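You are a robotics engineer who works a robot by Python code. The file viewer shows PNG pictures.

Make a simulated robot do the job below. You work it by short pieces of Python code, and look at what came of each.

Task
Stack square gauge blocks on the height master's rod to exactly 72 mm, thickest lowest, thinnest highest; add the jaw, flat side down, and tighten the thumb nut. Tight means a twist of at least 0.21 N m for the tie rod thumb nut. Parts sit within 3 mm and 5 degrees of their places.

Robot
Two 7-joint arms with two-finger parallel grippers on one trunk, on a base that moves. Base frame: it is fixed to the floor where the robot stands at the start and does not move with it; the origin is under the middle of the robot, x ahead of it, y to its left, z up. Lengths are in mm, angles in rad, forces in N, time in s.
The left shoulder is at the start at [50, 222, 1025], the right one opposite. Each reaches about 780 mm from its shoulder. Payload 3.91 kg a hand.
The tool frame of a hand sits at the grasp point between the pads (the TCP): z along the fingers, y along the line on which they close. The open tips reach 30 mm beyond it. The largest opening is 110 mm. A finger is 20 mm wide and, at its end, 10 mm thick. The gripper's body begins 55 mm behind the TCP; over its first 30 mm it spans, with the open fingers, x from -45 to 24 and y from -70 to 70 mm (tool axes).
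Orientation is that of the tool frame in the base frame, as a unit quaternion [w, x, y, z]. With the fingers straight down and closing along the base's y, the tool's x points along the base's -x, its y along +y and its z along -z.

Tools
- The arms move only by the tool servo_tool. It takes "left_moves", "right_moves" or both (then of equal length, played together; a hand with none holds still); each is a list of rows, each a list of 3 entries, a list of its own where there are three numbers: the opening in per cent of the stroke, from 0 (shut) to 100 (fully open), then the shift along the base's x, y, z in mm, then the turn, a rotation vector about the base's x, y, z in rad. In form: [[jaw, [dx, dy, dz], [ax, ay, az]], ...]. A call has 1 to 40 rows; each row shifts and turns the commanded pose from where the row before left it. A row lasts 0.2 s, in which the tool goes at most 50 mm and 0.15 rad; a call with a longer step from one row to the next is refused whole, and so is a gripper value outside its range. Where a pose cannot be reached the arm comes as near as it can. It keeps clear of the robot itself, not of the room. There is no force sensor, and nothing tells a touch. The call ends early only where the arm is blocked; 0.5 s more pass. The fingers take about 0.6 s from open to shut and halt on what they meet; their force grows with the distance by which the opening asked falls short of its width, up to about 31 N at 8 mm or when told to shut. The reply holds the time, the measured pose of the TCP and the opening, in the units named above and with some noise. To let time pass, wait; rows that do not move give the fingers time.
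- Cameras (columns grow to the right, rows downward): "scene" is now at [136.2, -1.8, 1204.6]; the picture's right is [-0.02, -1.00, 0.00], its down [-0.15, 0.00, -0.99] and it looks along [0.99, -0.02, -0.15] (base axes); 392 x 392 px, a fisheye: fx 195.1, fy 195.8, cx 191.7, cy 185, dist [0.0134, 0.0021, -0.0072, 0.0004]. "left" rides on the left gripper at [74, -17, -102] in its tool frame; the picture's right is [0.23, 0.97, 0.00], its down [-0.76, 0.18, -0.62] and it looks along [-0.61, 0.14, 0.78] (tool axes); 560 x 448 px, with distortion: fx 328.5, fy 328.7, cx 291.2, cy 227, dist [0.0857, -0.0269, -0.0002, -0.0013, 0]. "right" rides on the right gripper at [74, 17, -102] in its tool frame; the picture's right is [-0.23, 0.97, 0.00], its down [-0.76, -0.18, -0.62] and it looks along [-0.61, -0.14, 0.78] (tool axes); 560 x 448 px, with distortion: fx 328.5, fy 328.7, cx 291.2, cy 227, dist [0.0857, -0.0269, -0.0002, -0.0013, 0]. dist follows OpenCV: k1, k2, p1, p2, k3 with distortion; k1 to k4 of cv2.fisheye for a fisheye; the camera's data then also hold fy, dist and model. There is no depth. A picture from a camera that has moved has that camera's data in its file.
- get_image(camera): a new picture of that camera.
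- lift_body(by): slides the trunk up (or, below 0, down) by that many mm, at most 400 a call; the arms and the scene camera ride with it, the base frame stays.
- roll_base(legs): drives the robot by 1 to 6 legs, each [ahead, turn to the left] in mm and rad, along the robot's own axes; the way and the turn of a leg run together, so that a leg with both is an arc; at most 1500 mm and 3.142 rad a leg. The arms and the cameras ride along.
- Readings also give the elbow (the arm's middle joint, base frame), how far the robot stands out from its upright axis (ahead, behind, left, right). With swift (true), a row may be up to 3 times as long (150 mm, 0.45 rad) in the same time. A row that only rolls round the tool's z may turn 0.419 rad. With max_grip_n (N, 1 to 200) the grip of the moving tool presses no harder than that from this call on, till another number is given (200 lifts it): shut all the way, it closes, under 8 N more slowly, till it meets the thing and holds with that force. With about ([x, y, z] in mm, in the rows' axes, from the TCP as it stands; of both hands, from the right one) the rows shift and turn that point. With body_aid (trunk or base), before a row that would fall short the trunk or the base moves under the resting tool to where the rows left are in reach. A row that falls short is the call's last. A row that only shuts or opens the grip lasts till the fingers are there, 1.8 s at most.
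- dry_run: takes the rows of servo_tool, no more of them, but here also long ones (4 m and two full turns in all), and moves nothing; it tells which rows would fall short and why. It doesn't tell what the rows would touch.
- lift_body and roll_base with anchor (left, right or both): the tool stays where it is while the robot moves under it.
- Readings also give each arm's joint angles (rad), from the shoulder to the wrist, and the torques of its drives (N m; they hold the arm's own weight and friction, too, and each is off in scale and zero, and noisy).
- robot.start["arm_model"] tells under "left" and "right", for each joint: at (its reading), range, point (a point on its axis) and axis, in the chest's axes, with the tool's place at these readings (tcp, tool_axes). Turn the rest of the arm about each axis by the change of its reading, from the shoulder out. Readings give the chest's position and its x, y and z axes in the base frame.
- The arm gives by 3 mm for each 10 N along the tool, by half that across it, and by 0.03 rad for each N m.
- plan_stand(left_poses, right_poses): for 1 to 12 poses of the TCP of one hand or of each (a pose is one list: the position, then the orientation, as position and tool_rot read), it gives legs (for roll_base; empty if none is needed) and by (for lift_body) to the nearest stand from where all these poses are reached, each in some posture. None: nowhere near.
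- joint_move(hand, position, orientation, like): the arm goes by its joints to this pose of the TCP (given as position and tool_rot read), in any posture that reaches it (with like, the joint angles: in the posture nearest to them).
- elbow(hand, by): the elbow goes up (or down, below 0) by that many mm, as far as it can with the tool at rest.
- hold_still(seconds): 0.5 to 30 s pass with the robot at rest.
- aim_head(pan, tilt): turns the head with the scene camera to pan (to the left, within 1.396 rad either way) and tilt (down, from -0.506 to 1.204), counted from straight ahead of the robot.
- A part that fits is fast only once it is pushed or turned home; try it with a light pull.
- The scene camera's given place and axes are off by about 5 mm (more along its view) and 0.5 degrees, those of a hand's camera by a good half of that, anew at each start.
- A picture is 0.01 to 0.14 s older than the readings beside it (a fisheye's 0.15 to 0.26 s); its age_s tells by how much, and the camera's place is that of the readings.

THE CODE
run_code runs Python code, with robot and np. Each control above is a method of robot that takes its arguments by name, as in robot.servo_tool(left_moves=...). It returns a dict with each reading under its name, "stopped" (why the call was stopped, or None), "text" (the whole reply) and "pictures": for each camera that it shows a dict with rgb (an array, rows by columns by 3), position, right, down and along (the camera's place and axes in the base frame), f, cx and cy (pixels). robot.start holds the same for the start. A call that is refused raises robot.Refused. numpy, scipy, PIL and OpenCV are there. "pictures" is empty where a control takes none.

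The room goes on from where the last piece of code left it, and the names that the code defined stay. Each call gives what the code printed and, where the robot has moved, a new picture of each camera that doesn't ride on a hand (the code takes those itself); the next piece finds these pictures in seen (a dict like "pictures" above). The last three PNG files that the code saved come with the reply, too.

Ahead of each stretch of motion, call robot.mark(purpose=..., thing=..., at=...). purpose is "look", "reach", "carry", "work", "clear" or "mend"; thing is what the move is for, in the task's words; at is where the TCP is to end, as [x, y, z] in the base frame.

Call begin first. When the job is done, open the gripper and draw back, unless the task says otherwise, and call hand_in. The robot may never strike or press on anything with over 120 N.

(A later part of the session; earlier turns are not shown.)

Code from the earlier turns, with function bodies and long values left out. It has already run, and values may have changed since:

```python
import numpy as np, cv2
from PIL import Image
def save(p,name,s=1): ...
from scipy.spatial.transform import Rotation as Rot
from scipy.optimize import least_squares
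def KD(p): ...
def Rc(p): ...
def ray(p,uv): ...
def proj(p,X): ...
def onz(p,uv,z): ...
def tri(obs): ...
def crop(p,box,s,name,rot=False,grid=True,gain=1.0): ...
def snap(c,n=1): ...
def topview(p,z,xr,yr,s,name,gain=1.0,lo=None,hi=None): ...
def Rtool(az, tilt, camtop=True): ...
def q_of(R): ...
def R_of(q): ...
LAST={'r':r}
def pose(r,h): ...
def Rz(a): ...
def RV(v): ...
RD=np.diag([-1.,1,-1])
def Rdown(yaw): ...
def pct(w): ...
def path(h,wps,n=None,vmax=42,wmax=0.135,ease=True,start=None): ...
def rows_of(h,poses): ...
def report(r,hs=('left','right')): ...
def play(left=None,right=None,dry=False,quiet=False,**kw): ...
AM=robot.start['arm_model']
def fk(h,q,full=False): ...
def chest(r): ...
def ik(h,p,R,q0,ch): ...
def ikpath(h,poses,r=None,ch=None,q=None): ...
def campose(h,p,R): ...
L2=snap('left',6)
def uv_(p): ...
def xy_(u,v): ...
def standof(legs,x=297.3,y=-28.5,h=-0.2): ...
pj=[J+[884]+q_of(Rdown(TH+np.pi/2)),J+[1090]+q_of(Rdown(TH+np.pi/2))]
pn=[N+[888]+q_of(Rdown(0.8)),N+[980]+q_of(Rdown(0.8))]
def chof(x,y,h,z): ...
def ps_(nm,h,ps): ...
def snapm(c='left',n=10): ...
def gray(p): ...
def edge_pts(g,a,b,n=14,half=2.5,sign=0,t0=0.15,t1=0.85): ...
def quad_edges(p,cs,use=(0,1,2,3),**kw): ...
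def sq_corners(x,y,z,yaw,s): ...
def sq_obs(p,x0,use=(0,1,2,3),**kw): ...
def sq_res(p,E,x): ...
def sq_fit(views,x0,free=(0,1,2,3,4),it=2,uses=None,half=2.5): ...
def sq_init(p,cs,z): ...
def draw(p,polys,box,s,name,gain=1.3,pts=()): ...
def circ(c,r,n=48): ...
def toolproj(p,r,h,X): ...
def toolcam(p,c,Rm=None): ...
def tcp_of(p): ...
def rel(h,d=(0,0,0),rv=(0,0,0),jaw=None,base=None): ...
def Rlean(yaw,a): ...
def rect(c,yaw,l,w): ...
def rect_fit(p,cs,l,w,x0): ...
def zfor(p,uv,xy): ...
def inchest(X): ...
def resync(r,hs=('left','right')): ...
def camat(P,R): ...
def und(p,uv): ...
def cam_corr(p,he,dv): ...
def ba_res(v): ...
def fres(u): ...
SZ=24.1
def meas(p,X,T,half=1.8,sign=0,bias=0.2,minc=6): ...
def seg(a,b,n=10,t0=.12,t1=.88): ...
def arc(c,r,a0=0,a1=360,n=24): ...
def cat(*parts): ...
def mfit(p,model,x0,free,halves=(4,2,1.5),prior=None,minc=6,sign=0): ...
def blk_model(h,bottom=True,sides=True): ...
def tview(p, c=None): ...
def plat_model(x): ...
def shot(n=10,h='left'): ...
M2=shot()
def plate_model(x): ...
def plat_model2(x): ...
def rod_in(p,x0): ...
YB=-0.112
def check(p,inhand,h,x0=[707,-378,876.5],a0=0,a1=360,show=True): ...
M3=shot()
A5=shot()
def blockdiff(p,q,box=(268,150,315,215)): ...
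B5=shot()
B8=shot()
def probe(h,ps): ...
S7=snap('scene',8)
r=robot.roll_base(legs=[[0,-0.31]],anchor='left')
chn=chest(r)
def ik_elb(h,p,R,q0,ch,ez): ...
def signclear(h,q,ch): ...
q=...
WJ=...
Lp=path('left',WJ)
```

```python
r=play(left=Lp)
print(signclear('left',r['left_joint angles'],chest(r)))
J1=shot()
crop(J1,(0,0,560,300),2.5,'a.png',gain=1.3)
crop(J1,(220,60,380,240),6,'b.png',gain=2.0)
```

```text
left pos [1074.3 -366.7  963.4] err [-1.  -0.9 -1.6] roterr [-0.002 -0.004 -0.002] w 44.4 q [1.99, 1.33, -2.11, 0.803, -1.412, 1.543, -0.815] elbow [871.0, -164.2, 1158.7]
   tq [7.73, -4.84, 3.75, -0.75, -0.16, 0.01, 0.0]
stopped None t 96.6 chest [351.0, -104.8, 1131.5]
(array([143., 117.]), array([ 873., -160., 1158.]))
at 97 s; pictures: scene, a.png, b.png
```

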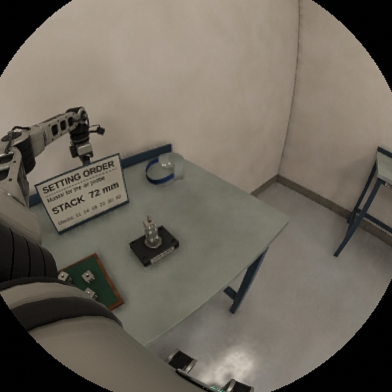

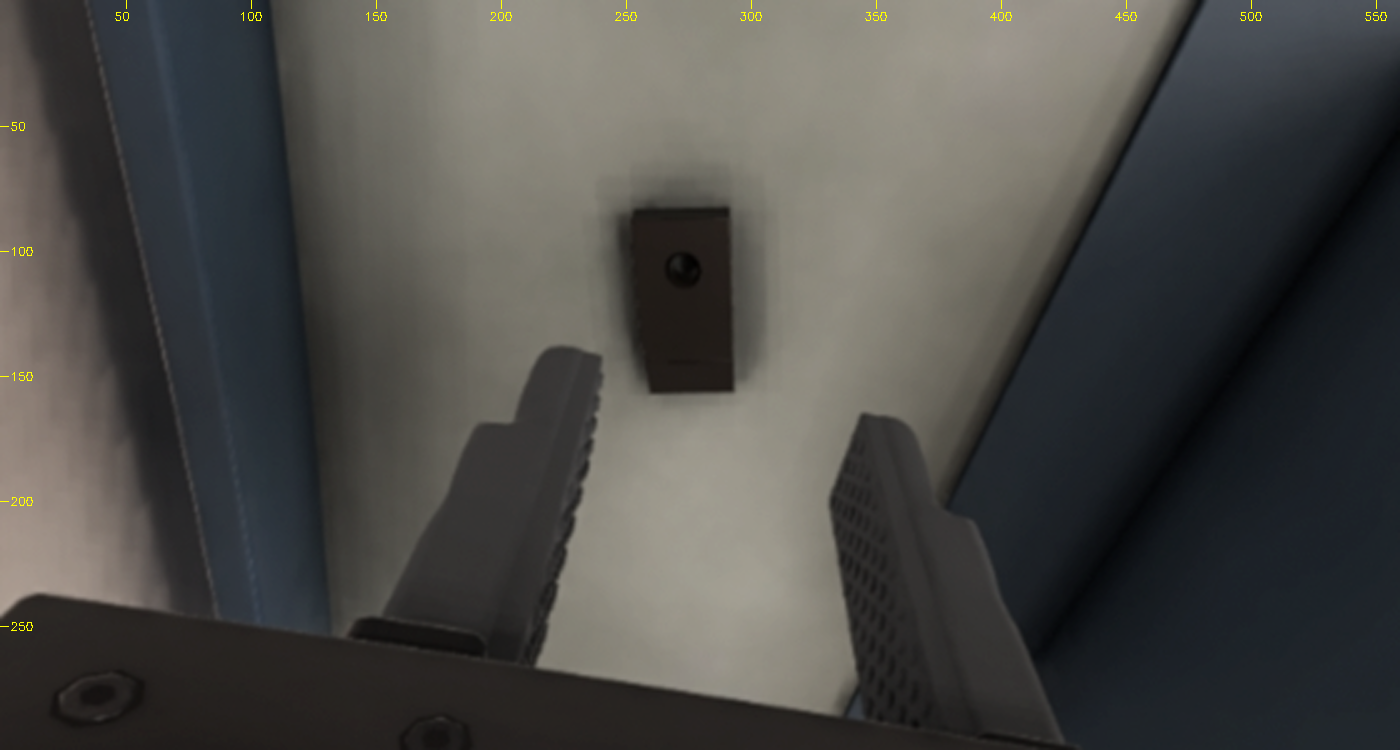

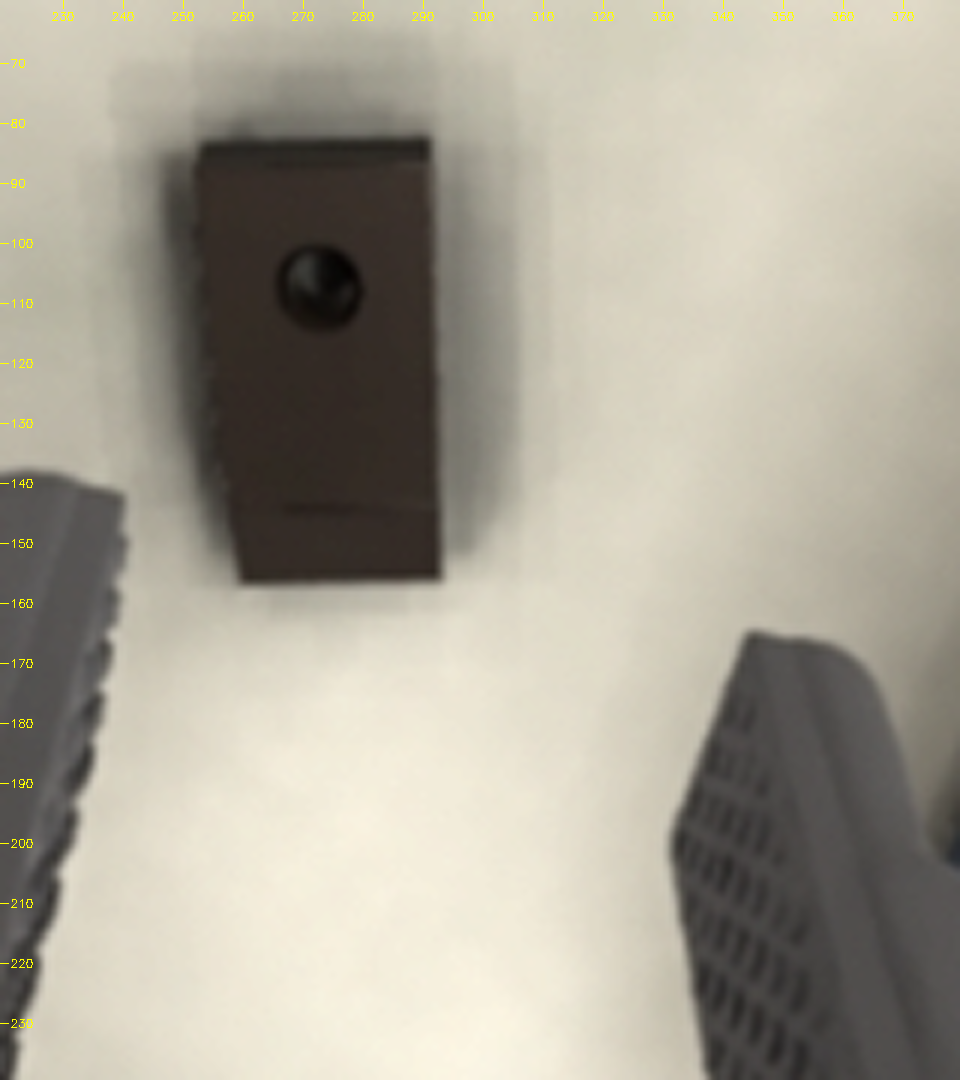

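```python
im=J1['f32'][70:170,235:315];im=np.clip((im-8)/(45-8)*255,0,255).astype(np.uint8)
a=cv2.resize(im,None,fx=10,fy=10,interpolation=cv2.INTER_CUBIC)
im=L2['f32'][85:120,150:192];im=np.clip((im-8)/(50-8)*255,0,255).astype(np.uint8)
b=cv2.resize(im,None,fx=14,fy=14,interpolation=cv2.INTER_CUBIC);b=np.vstack([b,np.zeros((1000-b.shape[0],b.shape[1],3),np.uint8)])
Image.fromarray(np.hstack([a,b])).save('a.png')
b0=onz(J1,np.array([(253,83.2),(291.2,82.2)]),850);print('bottom near',b0.round(1),np.linalg.norm(b0[0]-b0[1]))
print('top near',zfor(J1,(252.2,87.2),b0[0,:2]),zfor(J1,(291.5,86.2),b0[1,:2]))
for z in(858,860):
    W=onz(J1,np.array([(252.2,87.2),(291.5,86.2),(292.8,144.3),(257.5,144.3),(293,156.2),(259.5,156.7),(272.8,107.5)]),z)
    yw=np.arctan2(*(W[2]-W[1])[1::-1]);print(z,yw,((W-W[6])@Rz(yw)).round(1)[:,:2].tolist(),W[6].round(1))
for z in(850,852,854,856):
    W2=onz(J1,np.array([(293,156.2),(259.5,156.7)]),z);print(z,np.linalg.norm(W2[0]-W2[1]).round(2),((W2-W[6])@Rz(yw)).round(1)[:,:2].tolist())
print('hole',tri([(J1,(272.8,107.5)),(L2,(160.7,103.4))]))
print('tipcorner',tri([(J1,(259.5,156.7)),(L2,(182.6,110.2))]),tri([(J1,(293,156.2)),(L2,(176.6,95.6))]))
print('crease',tri([(J1,(257.5,144.3)),(L2,(173.3,111))]),'back',tri([(J1,(252.2,87.2)),(L2,(158,109))]))
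```

```text
bottom near [[1101.3 -379.3  850. ]
 [1078.1 -382.8  850. ]] 23.44935455070227
top near [1101.  -379.3  857.8] [1077.9 -382.8  858.2]
858 1.71420385021681 [[-12.0, -11.5], [-12.1, 11.9], [24.3, 11.9], [23.8, -11.7], [32.9, 11.8], [32.8, -11.1], [0.0, 0.0]] [1087.9 -369.1  858. ]
860 1.7142038502168093 [[-11.8, -11.4], [-11.9, 11.8], [24.0, 11.8], [23.6, -11.6], [32.5, 11.7], [32.4, -11.0], [0.0, 0.0]] [1087.9 -369.8  860. ]
850 23.87 [[37.5, 11.6], [37.4, -12.2]]
852 23.65 [[36.5, 11.7], [36.4, -12.0]]
854 23.43 [[35.5, 11.7], [35.4, -11.8]]
856 23.21 [[34.5, 11.7], [34.4, -11.5]]
hole (array([1086.59024841, -369.46620429,  856.80823133]), [array([ 2.2, -0.9]), array([0.5, 0.9])])
tipcorner (array([1092.95810803, -332.13552429,  850.19986632]), [array([ 2.4, -1. ]), array([0.4, 1.2])]) (array([1069.17287974, -335.63600408,  850.39620445]), [array([ 2.8, -1.1]), array([0.6, 1.3])])
crease (array([1094.10606924, -345.09841675,  858.09262216]), [array([ 3.1, -1.2]), array([0.6, 1.4])]) back (array([1099.35791239, -379.93644344,  856.96134273]), [array([ 3. , -1.2]), array([0.5, 1.2])])
at 97 s; pictures: a.png
```

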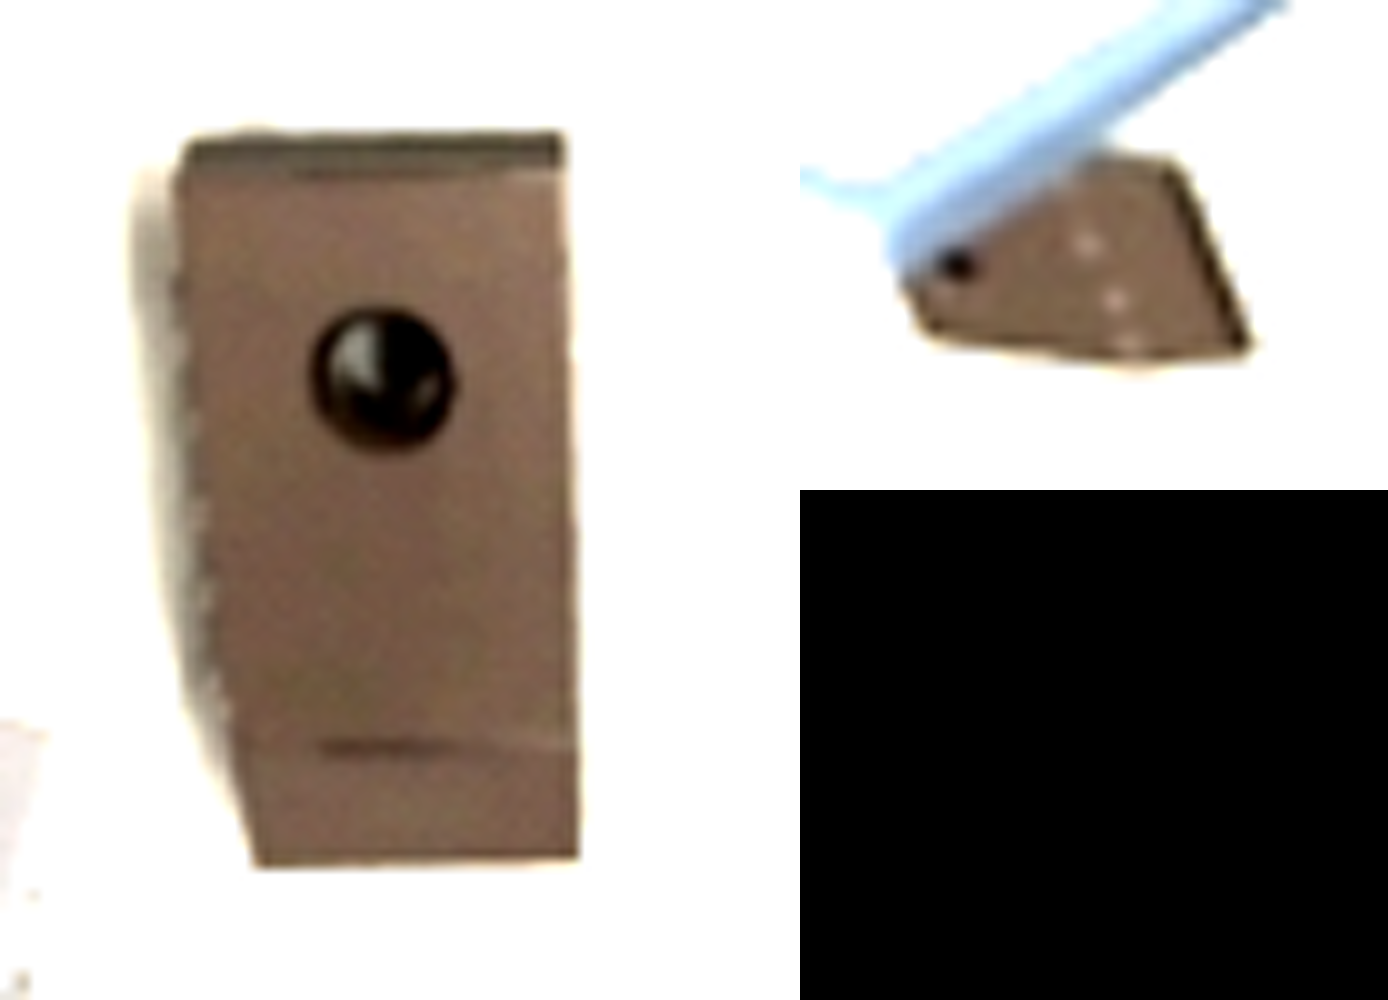

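```python
YJ=1.714
def jaw_model(x): # hole x,y,ztop,yaw,width,thick,rhole
    w=x[4]/2
    X,T=cat(seg([-12,-w,-x[5]],[-12,w,-x[5]],10),seg([-12,-w,0],[24,-w,0],12),seg([-12,w,0],[24,w,0],12),arc([0,0,0],x[6],n=20),seg([36.3,-w,2.5-x[5]],[36.3,w,2.5-x[5]],8))
    R=Rz(x[3]);return X@R.T+x[:3],T@R.T
xj,i=mfit(J1,jaw_model,[1087.9,-369.1,858,YJ,24,8,4.45],(0,1,3,4,6),halves=(2,1.5),minc=1.5);print(xj.round(3),i['rms'],i['n'])
P,Rt=tcp_of(J1);print(P)
tg=xj[:3]+Rz(xj[3])@[8,0,0];d=np.r_[tg[:2]-P[:2],902-P[2]]
Rg=Rdown(xj[3]);rv=Rot.from_matrix(Rg@Rt.T).as_rotvec();print(d,rv)
r=play(left=path('left',[rel('left',d,rv,pct(40))]))
print(signclear('left',r['left_joint angles'],chest(r)))
J2=shot();P,Rt=tcp_of(J2)
xj2,i=mfit(J2,jaw_model,xj,(0,1,3,4,6),halves=(5,2,1.5),minc=1.5);print(xj2.round(3),i['rms'],i['n'],'rel',(Rz(xj2[3]).T@(xj2[:3]-P)).round(2),Rot.from_matrix(Rdown(xj2[3])@Rt.T).as_rotvec().round(4))
draw(J2,[],(220,90,370,250),6,'a.png',gain=2.5,pts=i['uv'])
S8=snap('scene',8);crop(S8,(0,90,140,240),7,'b.png',gain=1.3)
```

```text
[1088.151 -369.322  858.       1.709   24.696    8.       4.521] 0.1460484144213164 56
[1077.1436632  -366.73278885  962.69261607]
[  9.90813835   5.33542631 -60.69261607] [0.00038428 0.0022419  0.24708585]
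left pos [1085.3 -361.   903.3] err [ 0.1 -0.5 -1. ] roterr [ 0.003 -0.002  0.002] w 40.3 q [1.772, 1.297, -2.117, 0.714, -1.265, 1.386, -0.641] elbow [872.4, -175.0, 1141.3]
   tq [7.65, -2.43, 3.35, -1.54, -0.16, 0.1, -0.06]
stopped None t 97.8 chest [351.0, -104.8, 1131.5]
(array([128.,  84.]), array([ 872., -173., 1141.]))
[1088.373 -368.984  858.       1.714   24.05     8.       4.588] 0.18772872145722763 61 rel [ -7.2    0.25 -45.28] [-0.0027 -0.0012  0.0033]
at 98 s; pictures: scene, a.png, b.png
```

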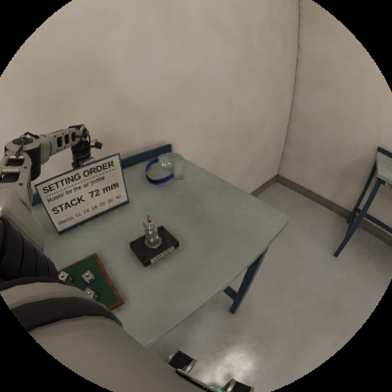

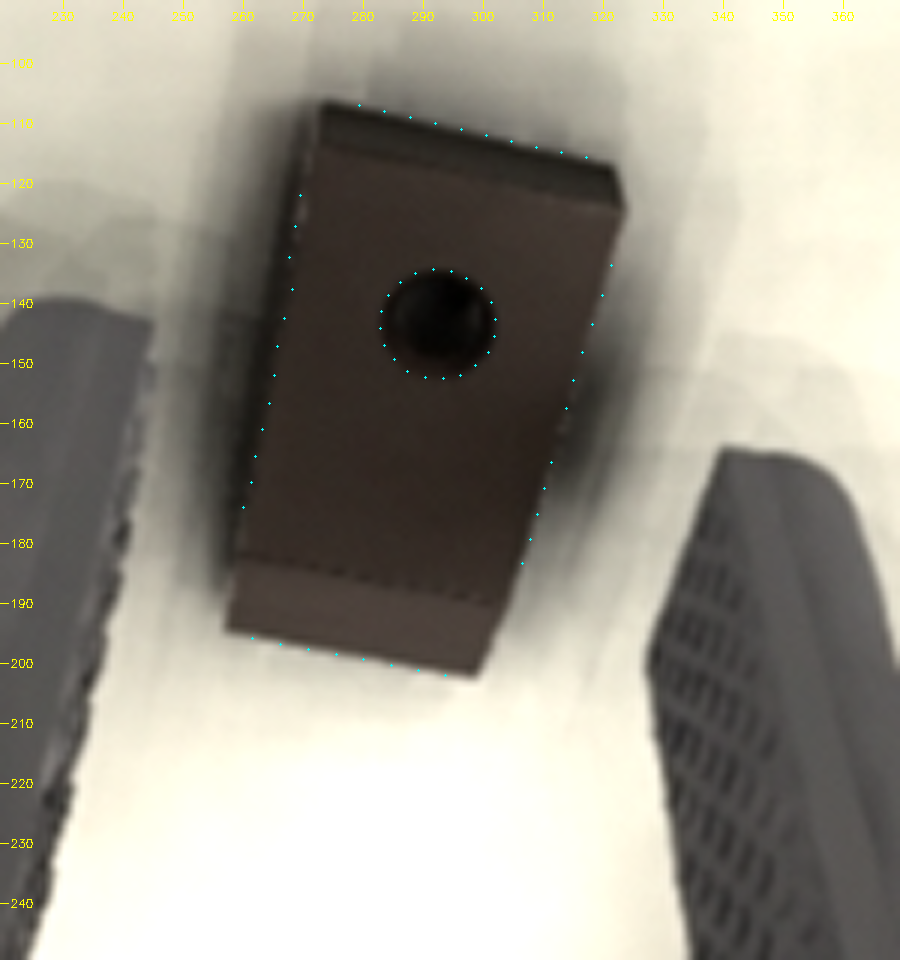

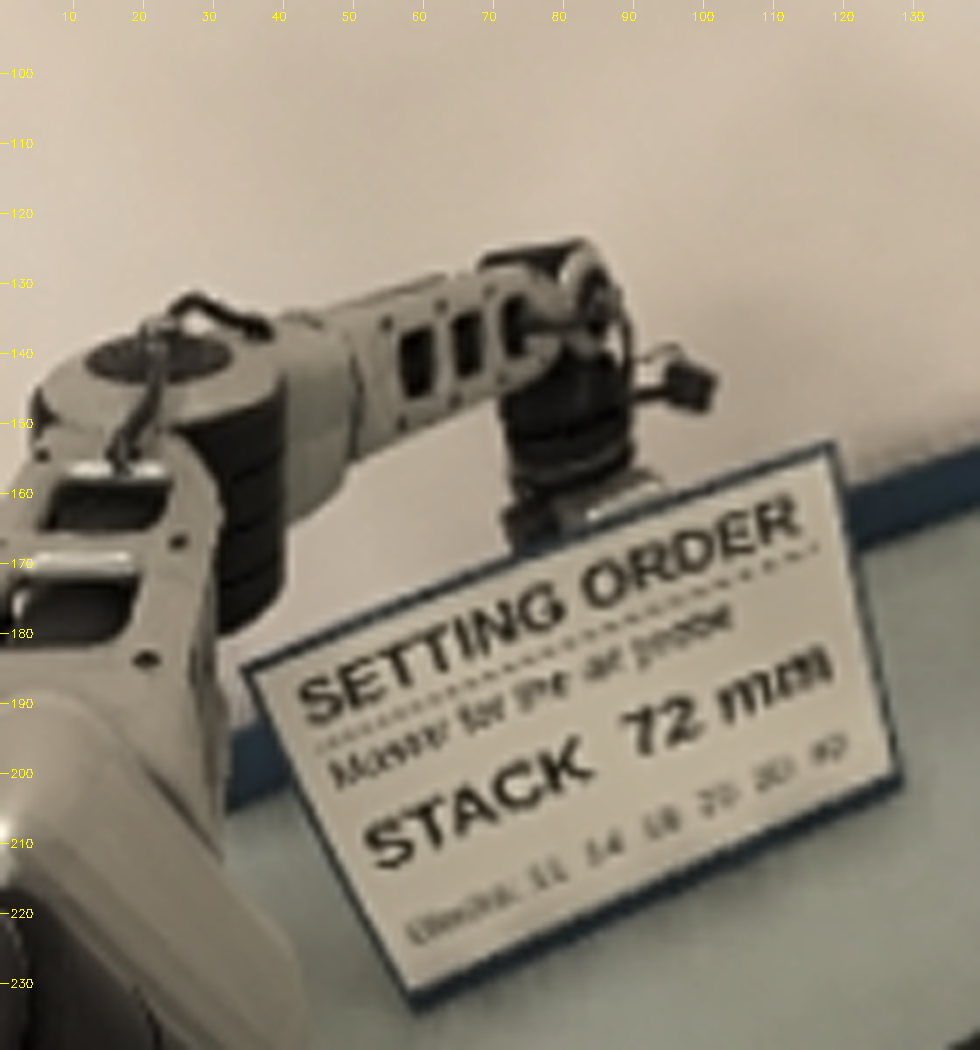

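```python
r=play(left=path('left',[rel('left',(-0.3,0.3,-22.3),(-0.002,-0.001,0.002),pct(36))],n=4))
print(signclear('left',r['left_joint angles'],chest(r)))
J3=shot();P,Rt=tcp_of(J3)
def jaw_model2(x):
    w=x[4]/2
    X,T=cat(seg([-12,-w,-x[5]],[-12,w,-x[5]],10),seg([-12,-w,0],[-12,w,0],10),arc([0,0,0],x[6],n=24),seg([36.3,-w,2.5-x[5]],[36.3,w,2.5-x[5]],10),seg([24,-w,0],[36.3,-w,2.5-x[5]],5),seg([24,w,0],[36.3,w,2.5-x[5]],5))
    R=Rz(x[3]);return X@R.T+x[:3],T@R.T
for p,z in((J2,-45.3),(J3,-23)):
    x,i=mfit(tview(p),jaw_model2,[-7.4,0,z,0,24.1,8,4.5],(0,1,2,3),halves=(4,2,1.5),minc=1.0);print(x.round(3),i['rms'],i['n'],i['sd'])
print(P)
if -24.8<x[2]<-21:
    r=play(left=[rel('left',jaw=0)]*4)
    J4=shot()
    robot.mark(purpose='carry',thing='jaw',at=[708,-370,979])
    r=play(left=path('left',[rel('left',(0,0,12))],n=3))
    J5=shot()
    for p in(J4,J5):
        x,i=mfit(tview(p),jaw_model2,x,(0,1,2,3),halves=(4,2,1.5),minc=1.0);print(x.round(3),i['rms'],i['n'])
    Image.fromarray(np.hstack([draw(p,[],(220,110,370,260),3,None,gain=2.2) for p in(J3,J4,J5)])).save('a.png')
else: draw(J3,[],(220,110,370,260),6,'a.png',gain=2.2,pts=i['uv'])
```

```text
left pos [1084.9 -358.5  881.2] err [-0.   1.7 -0.8] roterr [ 0.005 -0.001 -0.   ] w 36.4 q [1.691, 1.288, -2.114, 0.696, -1.216, 1.33, -0.656] elbow [871.9, -178.9, 1133.5]
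   tq [7.14, -2.04, 3.56, -2.24, 0.02, 0.0, -0.12]
stopped None t 99.0 chest [351.0, -104.8, 1131.5]
(array([123.,  70.]), array([ 871., -176., 1133.]))
[ -6.958   0.261 -45.956   0.008  24.1     8.      4.5  ] 0.22872980816759358 63 [0.109 0.06  0.212 0.002]
[ -8.878   0.735 -23.245   0.004  24.1     8.      4.5  ] 0.27439998454658204 63 [0.11  0.049 0.193 0.002]
[1085.50749913 -360.25987006  881.08762615]
left pos [1084.9 -358.6  881.1] err [-0.   1.6 -0.9] roterr [ 0.003 -0.003 -0.   ] w 23.8 q [1.691, 1.288, -2.114, 0.696, -1.216, 1.33, -0.656] elbow [871.9, -178.9, 1133.5]
   tq [7.53, -1.81, 3.4, -2.33, -0.05, 0.06, -0.12]
stopped None t 100.1 chest [351.0, -104.8, 1131.5]
left pos [1085.9 -361.5  892.1] err [ 1.  -1.3 -1.9] roterr [ 0.003 -0.003 -0.   ] w 23.8 q [1.728, 1.292, -2.107, 0.7, -1.244, 1.363, -0.649] elbow [867.0, -177.4, 1135.0]
   tq [7.95, -2.25, 3.4, -2.26, -0.14, 0.07, -0.06]
stopped None t 101.0 chest [351.0, -104.8, 1131.5]
[ -8.779   0.152 -23.229   0.006  24.1     8.      4.5  ] 0.23921054971132638 60
[ -8.954   0.18  -22.995   0.002  24.1     8.      4.5  ] 0.2768645127793216 55
at 101 s; pictures: scene, a.png
```

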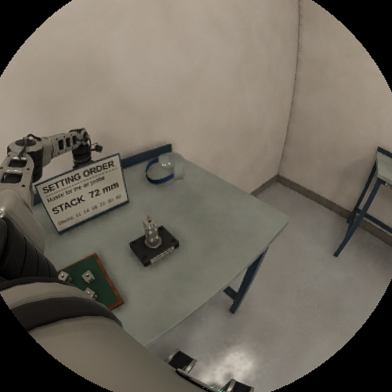

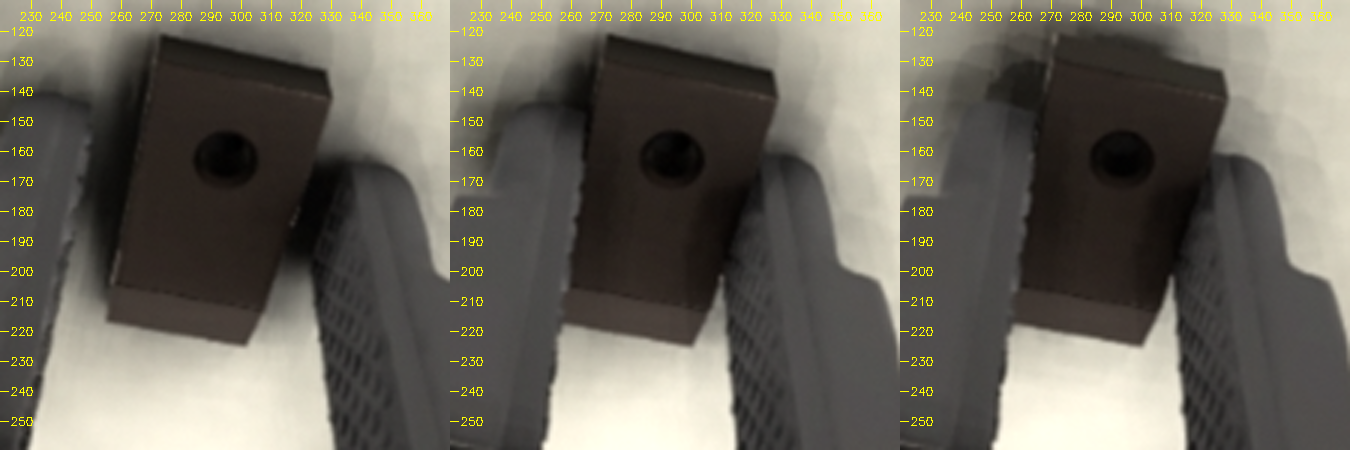

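```python
IH=[-8.85,0.15,-23.2]
YF=YB+np.pi
tcpj=np.array([707.6,-377.6,0])-Rz(YF)@[IH[0],IH[1],0]
WB=[([*xy_(1112,-245),960],Rdown(1.72),0),([*xy_(1075,-250),1038],Rdown(1.72),0),([*xy_(1010,-255),1090],Rdown(1.75),0),([*xy_(900,-270),1090],Rdown(2.15),0),([*xy_(790,-295),1050],Rdown(2.8),0),(tcpj+[0,0,1030],Rdown(YF),0),(tcpj+[0,0,1013],Rdown(YF),0)]
Lp=path('left',WB);play(left=Lp,dry=True);print(len(Lp),ikpath('left',Lp))
```

```text
every row is in reach
18 (array([ 2.55,  1.29, -2.36,  2.24, -1.29,  1.55,  2.15]), np.float64(0.0))
at 101 s; pictures: scene
```

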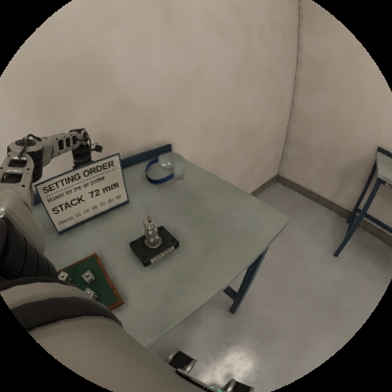

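```python
Lp=path('left',WB,vmax=36);print(len(Lp))
r=play(left=Lp)
J6=shot()
def check2(p,inhand,h,yaw,a0,a1,box=(190,0,400,245),show=True,gain=1.5):
    x,i=mfit(p,lambda x:arc(x[:3],22.0,a0,a1,n=60),[707.4,-378.2,876.8],(0,1,2),halves=(7,3,1.5),prior=lambda x:[(x[2]-876.8)/0.5])
    P,Rt=tcp_of(p);hb=P+Rt@RD@(np.array(inhand)-[0,0,h]);rv=Rot.from_matrix(Rdown(yaw)@Rt.T).as_rotvec()
    print('platen',x.round(2),round(i['rms'],3),i['n'],'hole bottom',hb.round(2),'need',(x[:2]-hb[:2]).round(2),'above platen',round(hb[2]-x[2],2),'rv',rv.round(4))
    if show: draw(p,[circ(x,22),sq_corners(x[0],x[1],x[2]+72,YB,SZ),sq_corners(x[0],x[1],x[2],YB,SZ),circ(x+[0,0,94],2.5),circ(hb+[0,0,h],4.4)],box,4.5,'a.png',pts=i['uv'],gain=gain)
    return x,hb,rv
x,hb,rv=check2(J6,IH,8,YF,-90,90)
xx,i=mfit(tview(J6),jaw_model2,[*IH,0,24.1,8,4.5],(0,1,2,3),halves=(2,1.5),minc=1.0);print(xx.round(3),i['rms'],i['n'])
```

```text
19
left pos [ 699.2 -377.  1009.9] err [ 0.4 -0.5 -3.1] roterr [ 0.006 -0.    -0.002] w 23.8 q [2.349, 1.326, -2.15, 2.232, -1.319, 1.616, 2.161] elbow [868.8, -147.3, 1187.9]
   tq [6.53, -4.9, 5.25, -1.52, -0.11, 0.12, -0.21]
stopped None t 105.2 chest [350.4, -104.8, 1130.8]
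platen [ 709.95 -375.66  873.76] 0.111 60 hole bottom [ 710.12 -375.81  980.1 ] need [-0.17  0.14] above platen 106.34 rv [-0.0079  0.0002  0.0039]
[ -9.388   0.322 -22.646  -0.003  24.1     8.      4.5  ] 0.22000885538136924 54
at 105 s; pictures: scene, a.png
```

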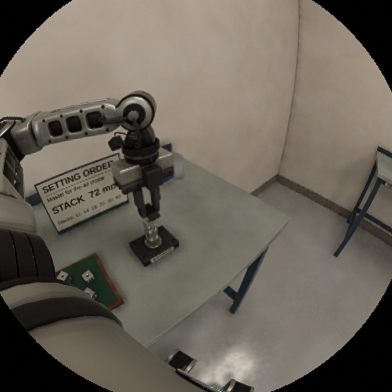

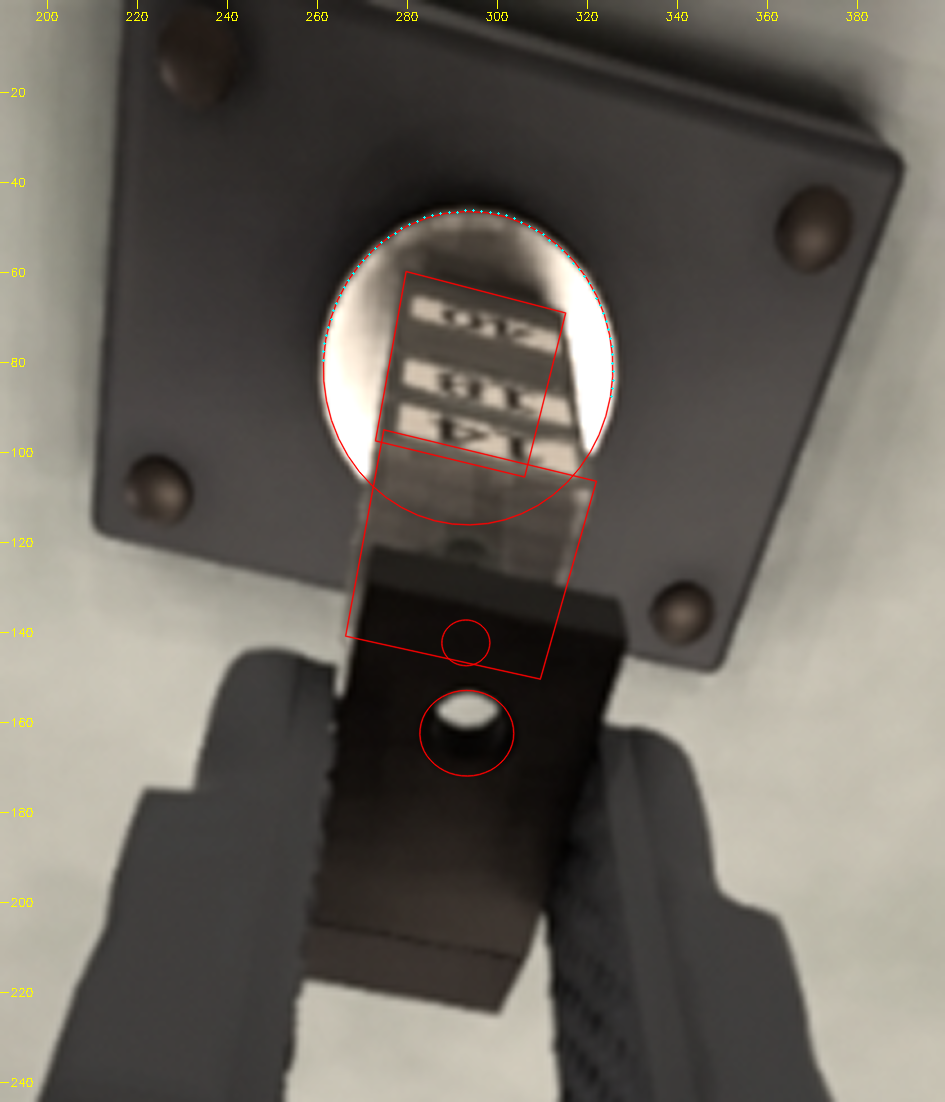

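```python
def plate_m(side):
    def m(x): # cx,cy,z,yaw,L,W
        a,b=x[4]/2,x[5]/2
        X,T=cat(seg([side*a,-b,0],[side*a,-b*.55,0],8,.3,.95),seg([side*a,b,0],[side*a,b*.62,0],8,.3,.95),seg([-a,-b,0],[a,-b,0],16),seg([-a,b,0],[a,b,0],16));R=Rz(x[3]);return X@R.T+x[:3],T@R.T
    return m
for nm,p,a0 in(('M2',M2,0),('M3',M3,40),('A5',A5,70),('B5',B5,80),('B8',B8,80)):
    xp_,i=mfit(p,lambda x:arc(x[:3],22.0,a0,360-a0,n=60),[707.4,-378.2,876.8],(0,1,2),halves=(7,3,1.5))
    x,i=mfit(p,plate_m(1),[xp_[0],xp_[1],869.5,YB,80,110],(0,1,2,3),halves=(3,1.5));print(nm,xp_.round(2),(x[:3]-xp_).round(2),x[3].round(4),round(i['rms'],3),i['n'])
x,i=mfit(J6,plate_m(-1),[709,-376,869,YB,80,110],(0,1,2,3),halves=(6,3,1.5));print('J6',x.round(3),round(i['rms'],3),i['n'])
P,Rt=tcp_of(J6);print('hole bottom',(P+Rt@RD@(np.array(IH)-[0,0,8])).round(2))
draw(J6,[rect(x[:3],x[3],80,110),circ(x[:3]+[0,0,7.4],22),sq_corners(x[0],x[1],x[2]+79.4,YB,SZ),sq_corners(x[0],x[1],x[2]+7.4,YB,SZ)],(200,0,400,170),6,'a.png',pts=i['uv'],gain=1.0)
```

```text
M2 [ 706.97 -378.14  876.87] [ 0.01 -0.04 -8.1 ] -0.1115 0.032 48
M3 [ 706.12 -378.07  877.82] [ 0.02 -0.05 -8.37] -0.1127 0.049 48
A5 [ 707.66 -377.83  876.12] [-0.02 -0.09 -7.85] -0.1114 0.069 47
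B5 [ 706.8  -377.98  876.34] [-0.01 -0.1  -7.85] -0.1108 0.042 47
B8 [ 707.1  -378.5   876.96] [-0.11 -0.09 -7.12] -0.1122 0.046 48
J6 [ 710.945 -375.55   869.851   -0.115   80.     110.   ] 0.041 45
hole bottom [ 710.12 -375.81  980.1 ]
at 105 s; pictures: a.png
```

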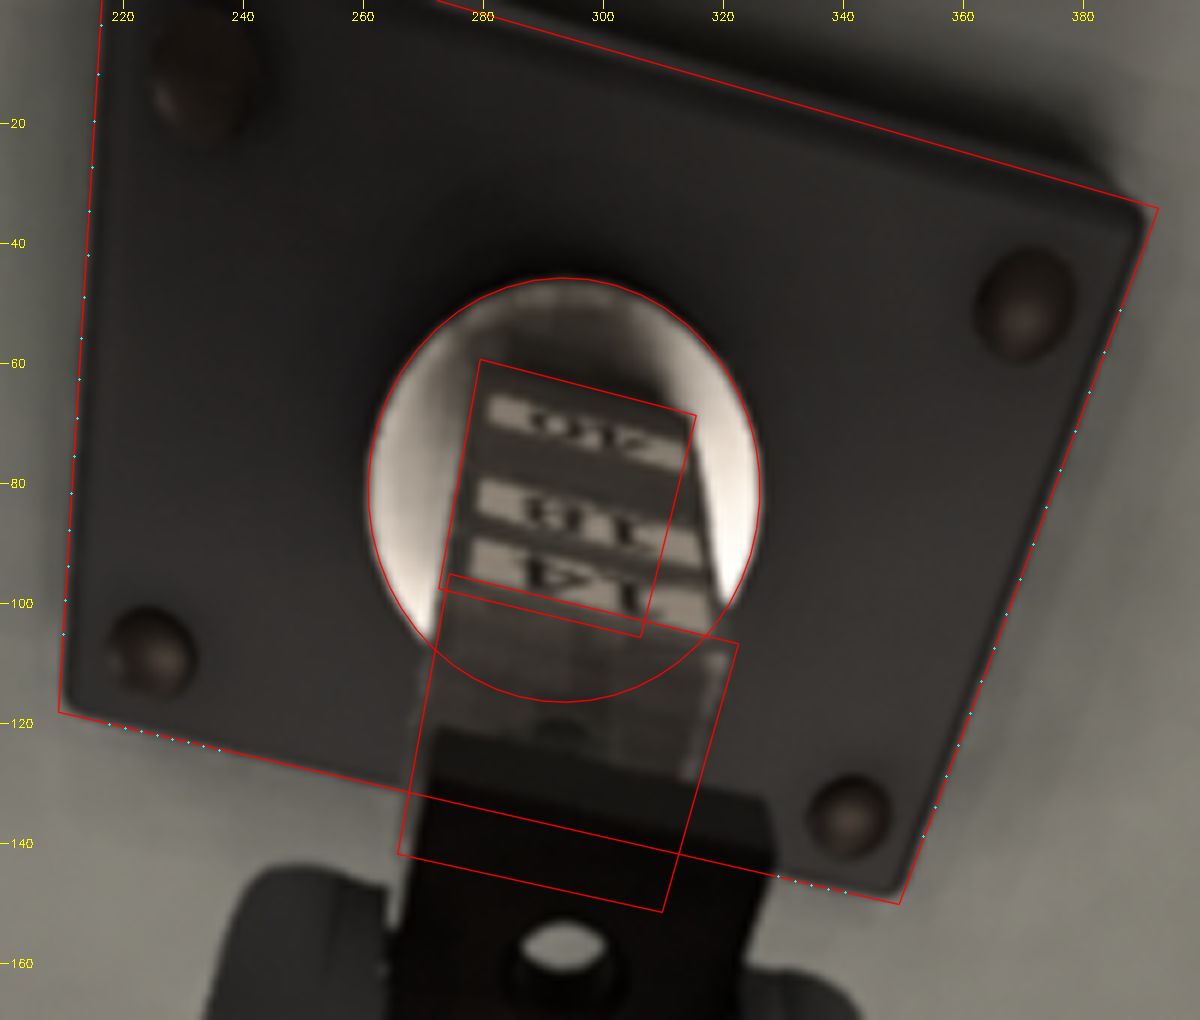

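```python
def check3(p,inhand,h,side=-1,x0=(710.5,-375.7),show=False):
    x,i=mfit(p,plate_m(side),[*x0,869.5,YB,80,110],(0,1,2,3),halves=(7,3,1.5));c=x[:3]+[0,0.06,7.9]
    P,Rt=tcp_of(p);hb=P+Rt@RD@(np.array(inhand)-[0,0,h])
    print('platen',c.round(2),'yaw',x[3].round(3),round(i['rms'],3),i['n'],'hole bottom',hb.round(2),'need',(c[:2]-hb[:2]).round(2),'above platen',round(hb[2]-c[2],2),'tilt',Rt[:2,2].round(4))
    if show: draw(p,[circ(c,22),circ(c+[0,0,94],2.5)],(190,10,400,245),4.5,'a.png',pts=i['uv'],gain=1.7)
    return c,hb
r=play(left=path('left',[rel('left',(0.4,0.3,-5),(-0.004,0,0.004)),rel('left',(0.4,0.3,-16),(-0.004,0,0.004))],n=5))
J7=shot();c,hb=check3(J7,IH,8,show=True);sh=blockdiff(J6,J7,(262,195,310,222));print(sh)
xx,i=mfit(tview(J7),jaw_model2,[*IH,0,24.1,8,4.5],(0,1,2,3),halves=(2,1.5),minc=1.0);print(xx.round(3),i['rms'],i['n'])
```

```text
left pos [ 698.3 -375.5  997.2] err [-0.9  0.7  0.2] roterr [ 0.004  0.    -0.002] w 23.8 q [2.32, 1.346, -2.162, 2.253, -1.363, 1.583, 2.169] elbow [870.6, -140.5, 1177.4]
   tq [6.12, -4.7, 4.99, -1.15, -0.17, 0.02, -0.08]
stopped None t 106.7 chest [350.2, -104.8, 1130.8]
platen [ 710.39 -375.15  877.14] yaw -0.113 0.059 47 hole bottom [ 709.66 -374.59  965.53] need [ 0.73 -0.57] above platen 88.38 tilt [-0.0007 -0.0011]
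(0.04, 0.62)
[ -9.446   0.28  -22.549  -0.003  24.1     8.      4.5  ] 0.1532029298872093 50
at 107 s; pictures: scene, a.png
```

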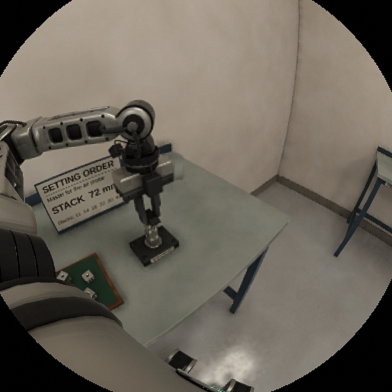

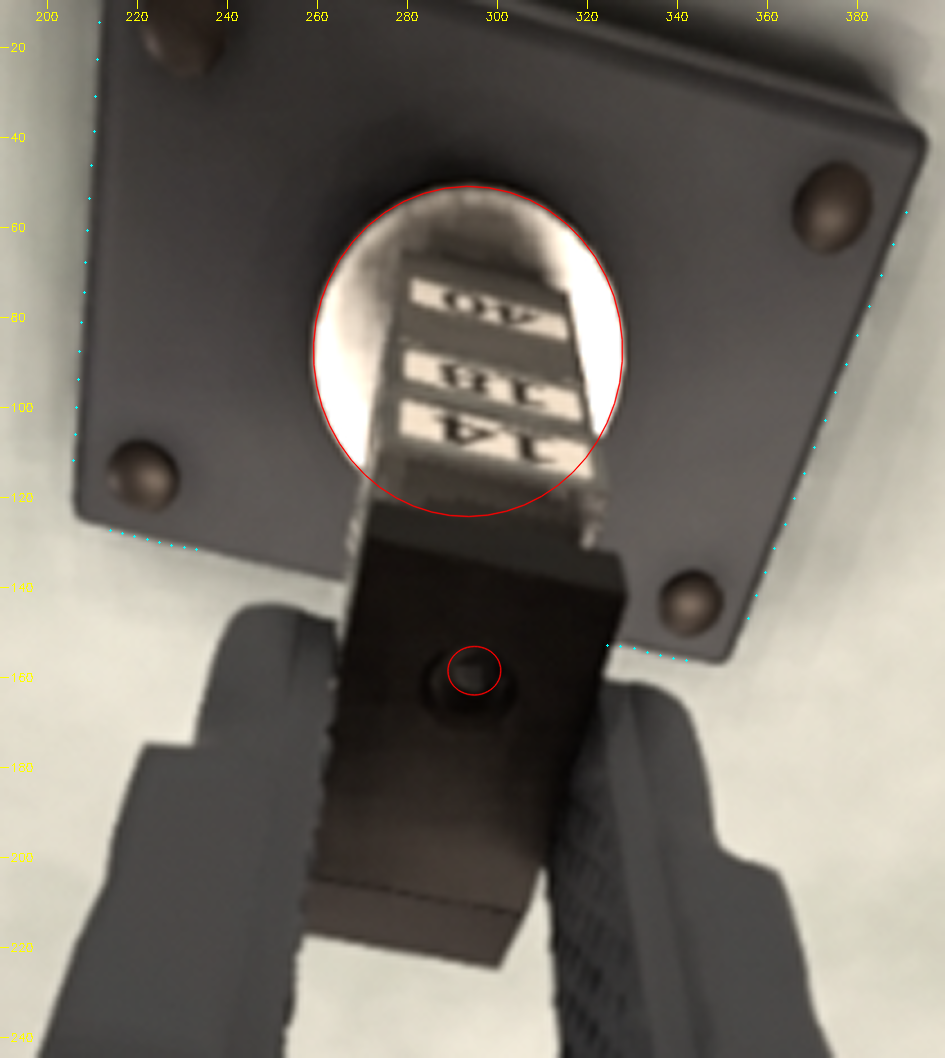

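```python
r=play(left=path('left',[rel('left',(0.3,-0.4,-16.4))],n=5))
J8=shot();c,hb=check3(J8,IH,8,show=True)
xx,i=mfit(tview(J8),jaw_model2,[*IH,0,24.1,8,4.5],(0,1,2,3),halves=(2,1.5),minc=1.0);print(xx.round(3),i['rms'],i['n'])
```

```text
left pos [ 699.  -376.3  981.2] err [-0.5  0.3  0.6] roterr [ 0.     0.    -0.002] w 23.8 q [2.281, 1.356, -2.18, 2.265, -1.408, 1.546, 2.169] elbow [873.1, -145.0, 1172.9]
   tq [4.61, -4.51, 3.82, -1.35, -0.16, 0.65, -0.09]
stopped None t 107.9 chest [349.9, -105.0, 1130.8]
platen [ 710.43 -376.51  877.39] yaw -0.111 0.059 42 hole bottom [ 709.87 -376.23  950.  ] need [ 0.56 -0.27] above platen 72.62 tilt [-0.0015 -0.0048]
[ -9.434   0.25  -22.629  -0.001  24.1     8.      4.5  ] 0.093158904974067 35
at 108 s; pictures: scene, a.png
```

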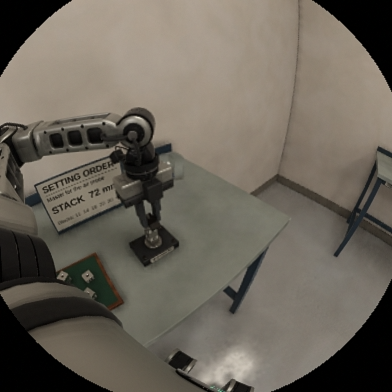

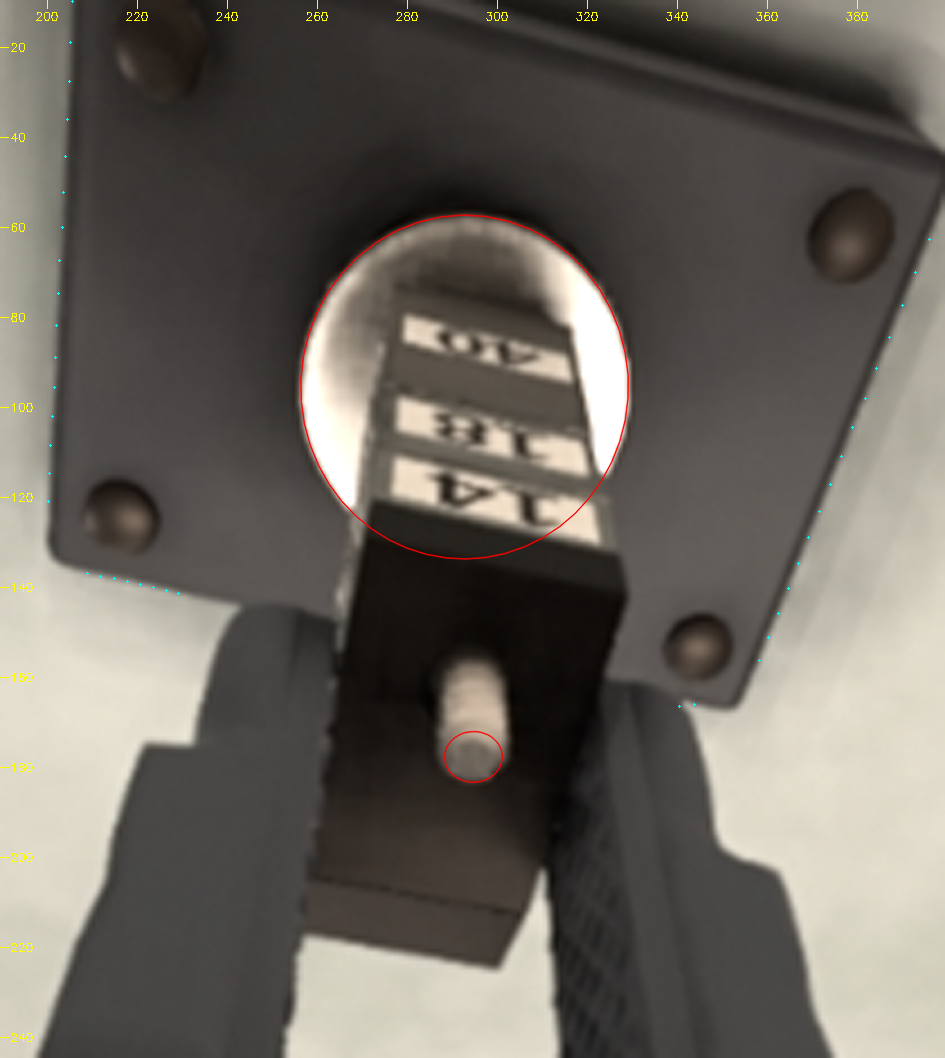

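```python
robot.mark(purpose='clear',thing='jaw',at=[699,-376,1035])
o=[rel('left',jaw=pct(32)),rel('left',jaw=pct(46)),rel('left',jaw=pct(46))]
r=play(left=o+path('left',[rel('left',(0,0,52),jaw=pct(46))],n=4,start=o[-1]))
J9=shot();c,hb=check3(J9,IH,8)
xx,i=mfit(J9,jaw_model2,[c[0],c[1],c[2]+80,YF,24.1,8,4.5],(0,1,3),halves=(4,2,1.5),minc=1.0);print(xx.round(3),i['rms'],i['n'],'yaw err',xx[3]-YF)
def jaw_poly(x): return np.array([[-12,-12,0],[24,-12,0],[36.3,-12,-5.5],[36.3,12,-5.5],[24,12,0],[-12,12,0]])@Rz(x[3]).T+x[:3]
draw(J9,[jaw_poly(xx)],(220,30,380,200),6,'a.png',gain=1.7)
YN=4.68
WN=[([*xy_(790,-275),1070],Rdown(3.3),pct(48)),([*xy_(890,-200),1090],Rdown(3.8),pct(48)),([*xy_(1000,-60),1088],Rdown(4.35),pct(48)),([*xy_(1080,40),1030],Rdown(4.62),pct(48)),([*xy_(1126,83),950],Rdown(YN),pct(48))]
Lp=path('left',WN);play(left=Lp,dry=True);print(len(Lp),ikpath('left',Lp))
```

```text
left pos [ 699.8 -376.  1032.8] err [0.3 0.6 0.2] roterr [ 0.     0.002 -0.002] w 45.7 q [2.356, 1.332, -2.077, 2.218, -1.276, 1.672, 2.164] elbow [872.5, -143.9, 1185.7]
   tq [6.39, -5.69, 4.84, -2.07, -0.02, 0.07, -0.11]
stopped None t 110.2 chest [350.1, -104.8, 1130.8]
platen [ 711.3  -375.83  877.56] yaw -0.112 0.055 47 hole bottom [ 710.8  -375.77 1001.08] need [ 0.49 -0.06] above platen 123.52 tilt [-0.0026 -0.0043]
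[ 711.284 -375.563  957.562    3.039   24.1      8.       4.5  ] 0.23238315657640377 51 yaw err 0.009003270162571297
every row is in reach
18 (array([ 1.46,  1.95, -1.53,  0.77, -1.5 ,  1.56,  1.78]), np.float64(0.2))
at 110 s; pictures: scene, a.png
```

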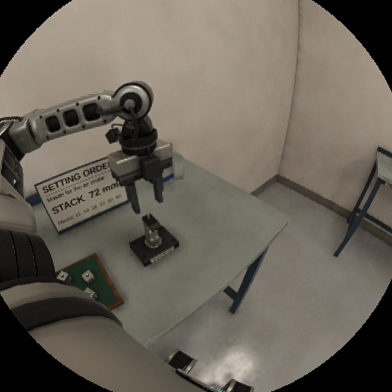

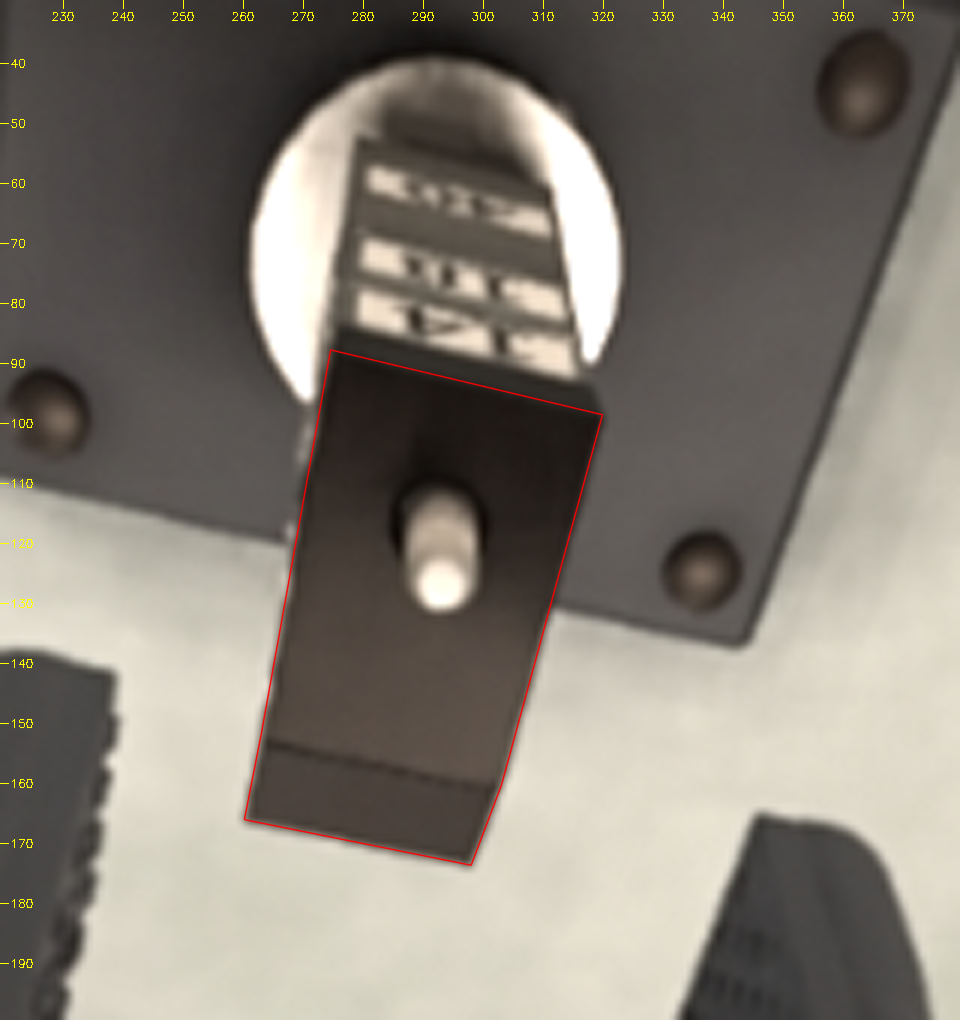

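```python
robot.mark(purpose='reach',thing='thumb nut',at=[1131,-37,886])
r=play(left=Lp)
print(signclear('left',r['left_joint angles'],chest(r)))
N1=shot()
crop(N1,(0,0,560,300),2.5,'a.png',gain=1.3)
crop(N1,(240,70,350,180),9,'b.png',gain=1.3)
```

```text
left pos [1127.9  -34.9  947.4] err [-0.6  1.7 -2.6] roterr [ 0.004  0.004 -0.002] w 47.9 q [1.162, 1.953, -1.548, 0.766, -1.208, 1.442, 1.744] elbow [846.5, 4.9, 1170.2]
   tq [-1.58, 6.38, 3.5, -1.86, -0.08, 0.04, -0.1]
stopped None t 115.8 chest [350.4, -106.0, 1133.3]
(array([242., 195.]), array([ 845.,    5., 1170.]))
at 116 s; pictures: scene, a.png, b.png
```

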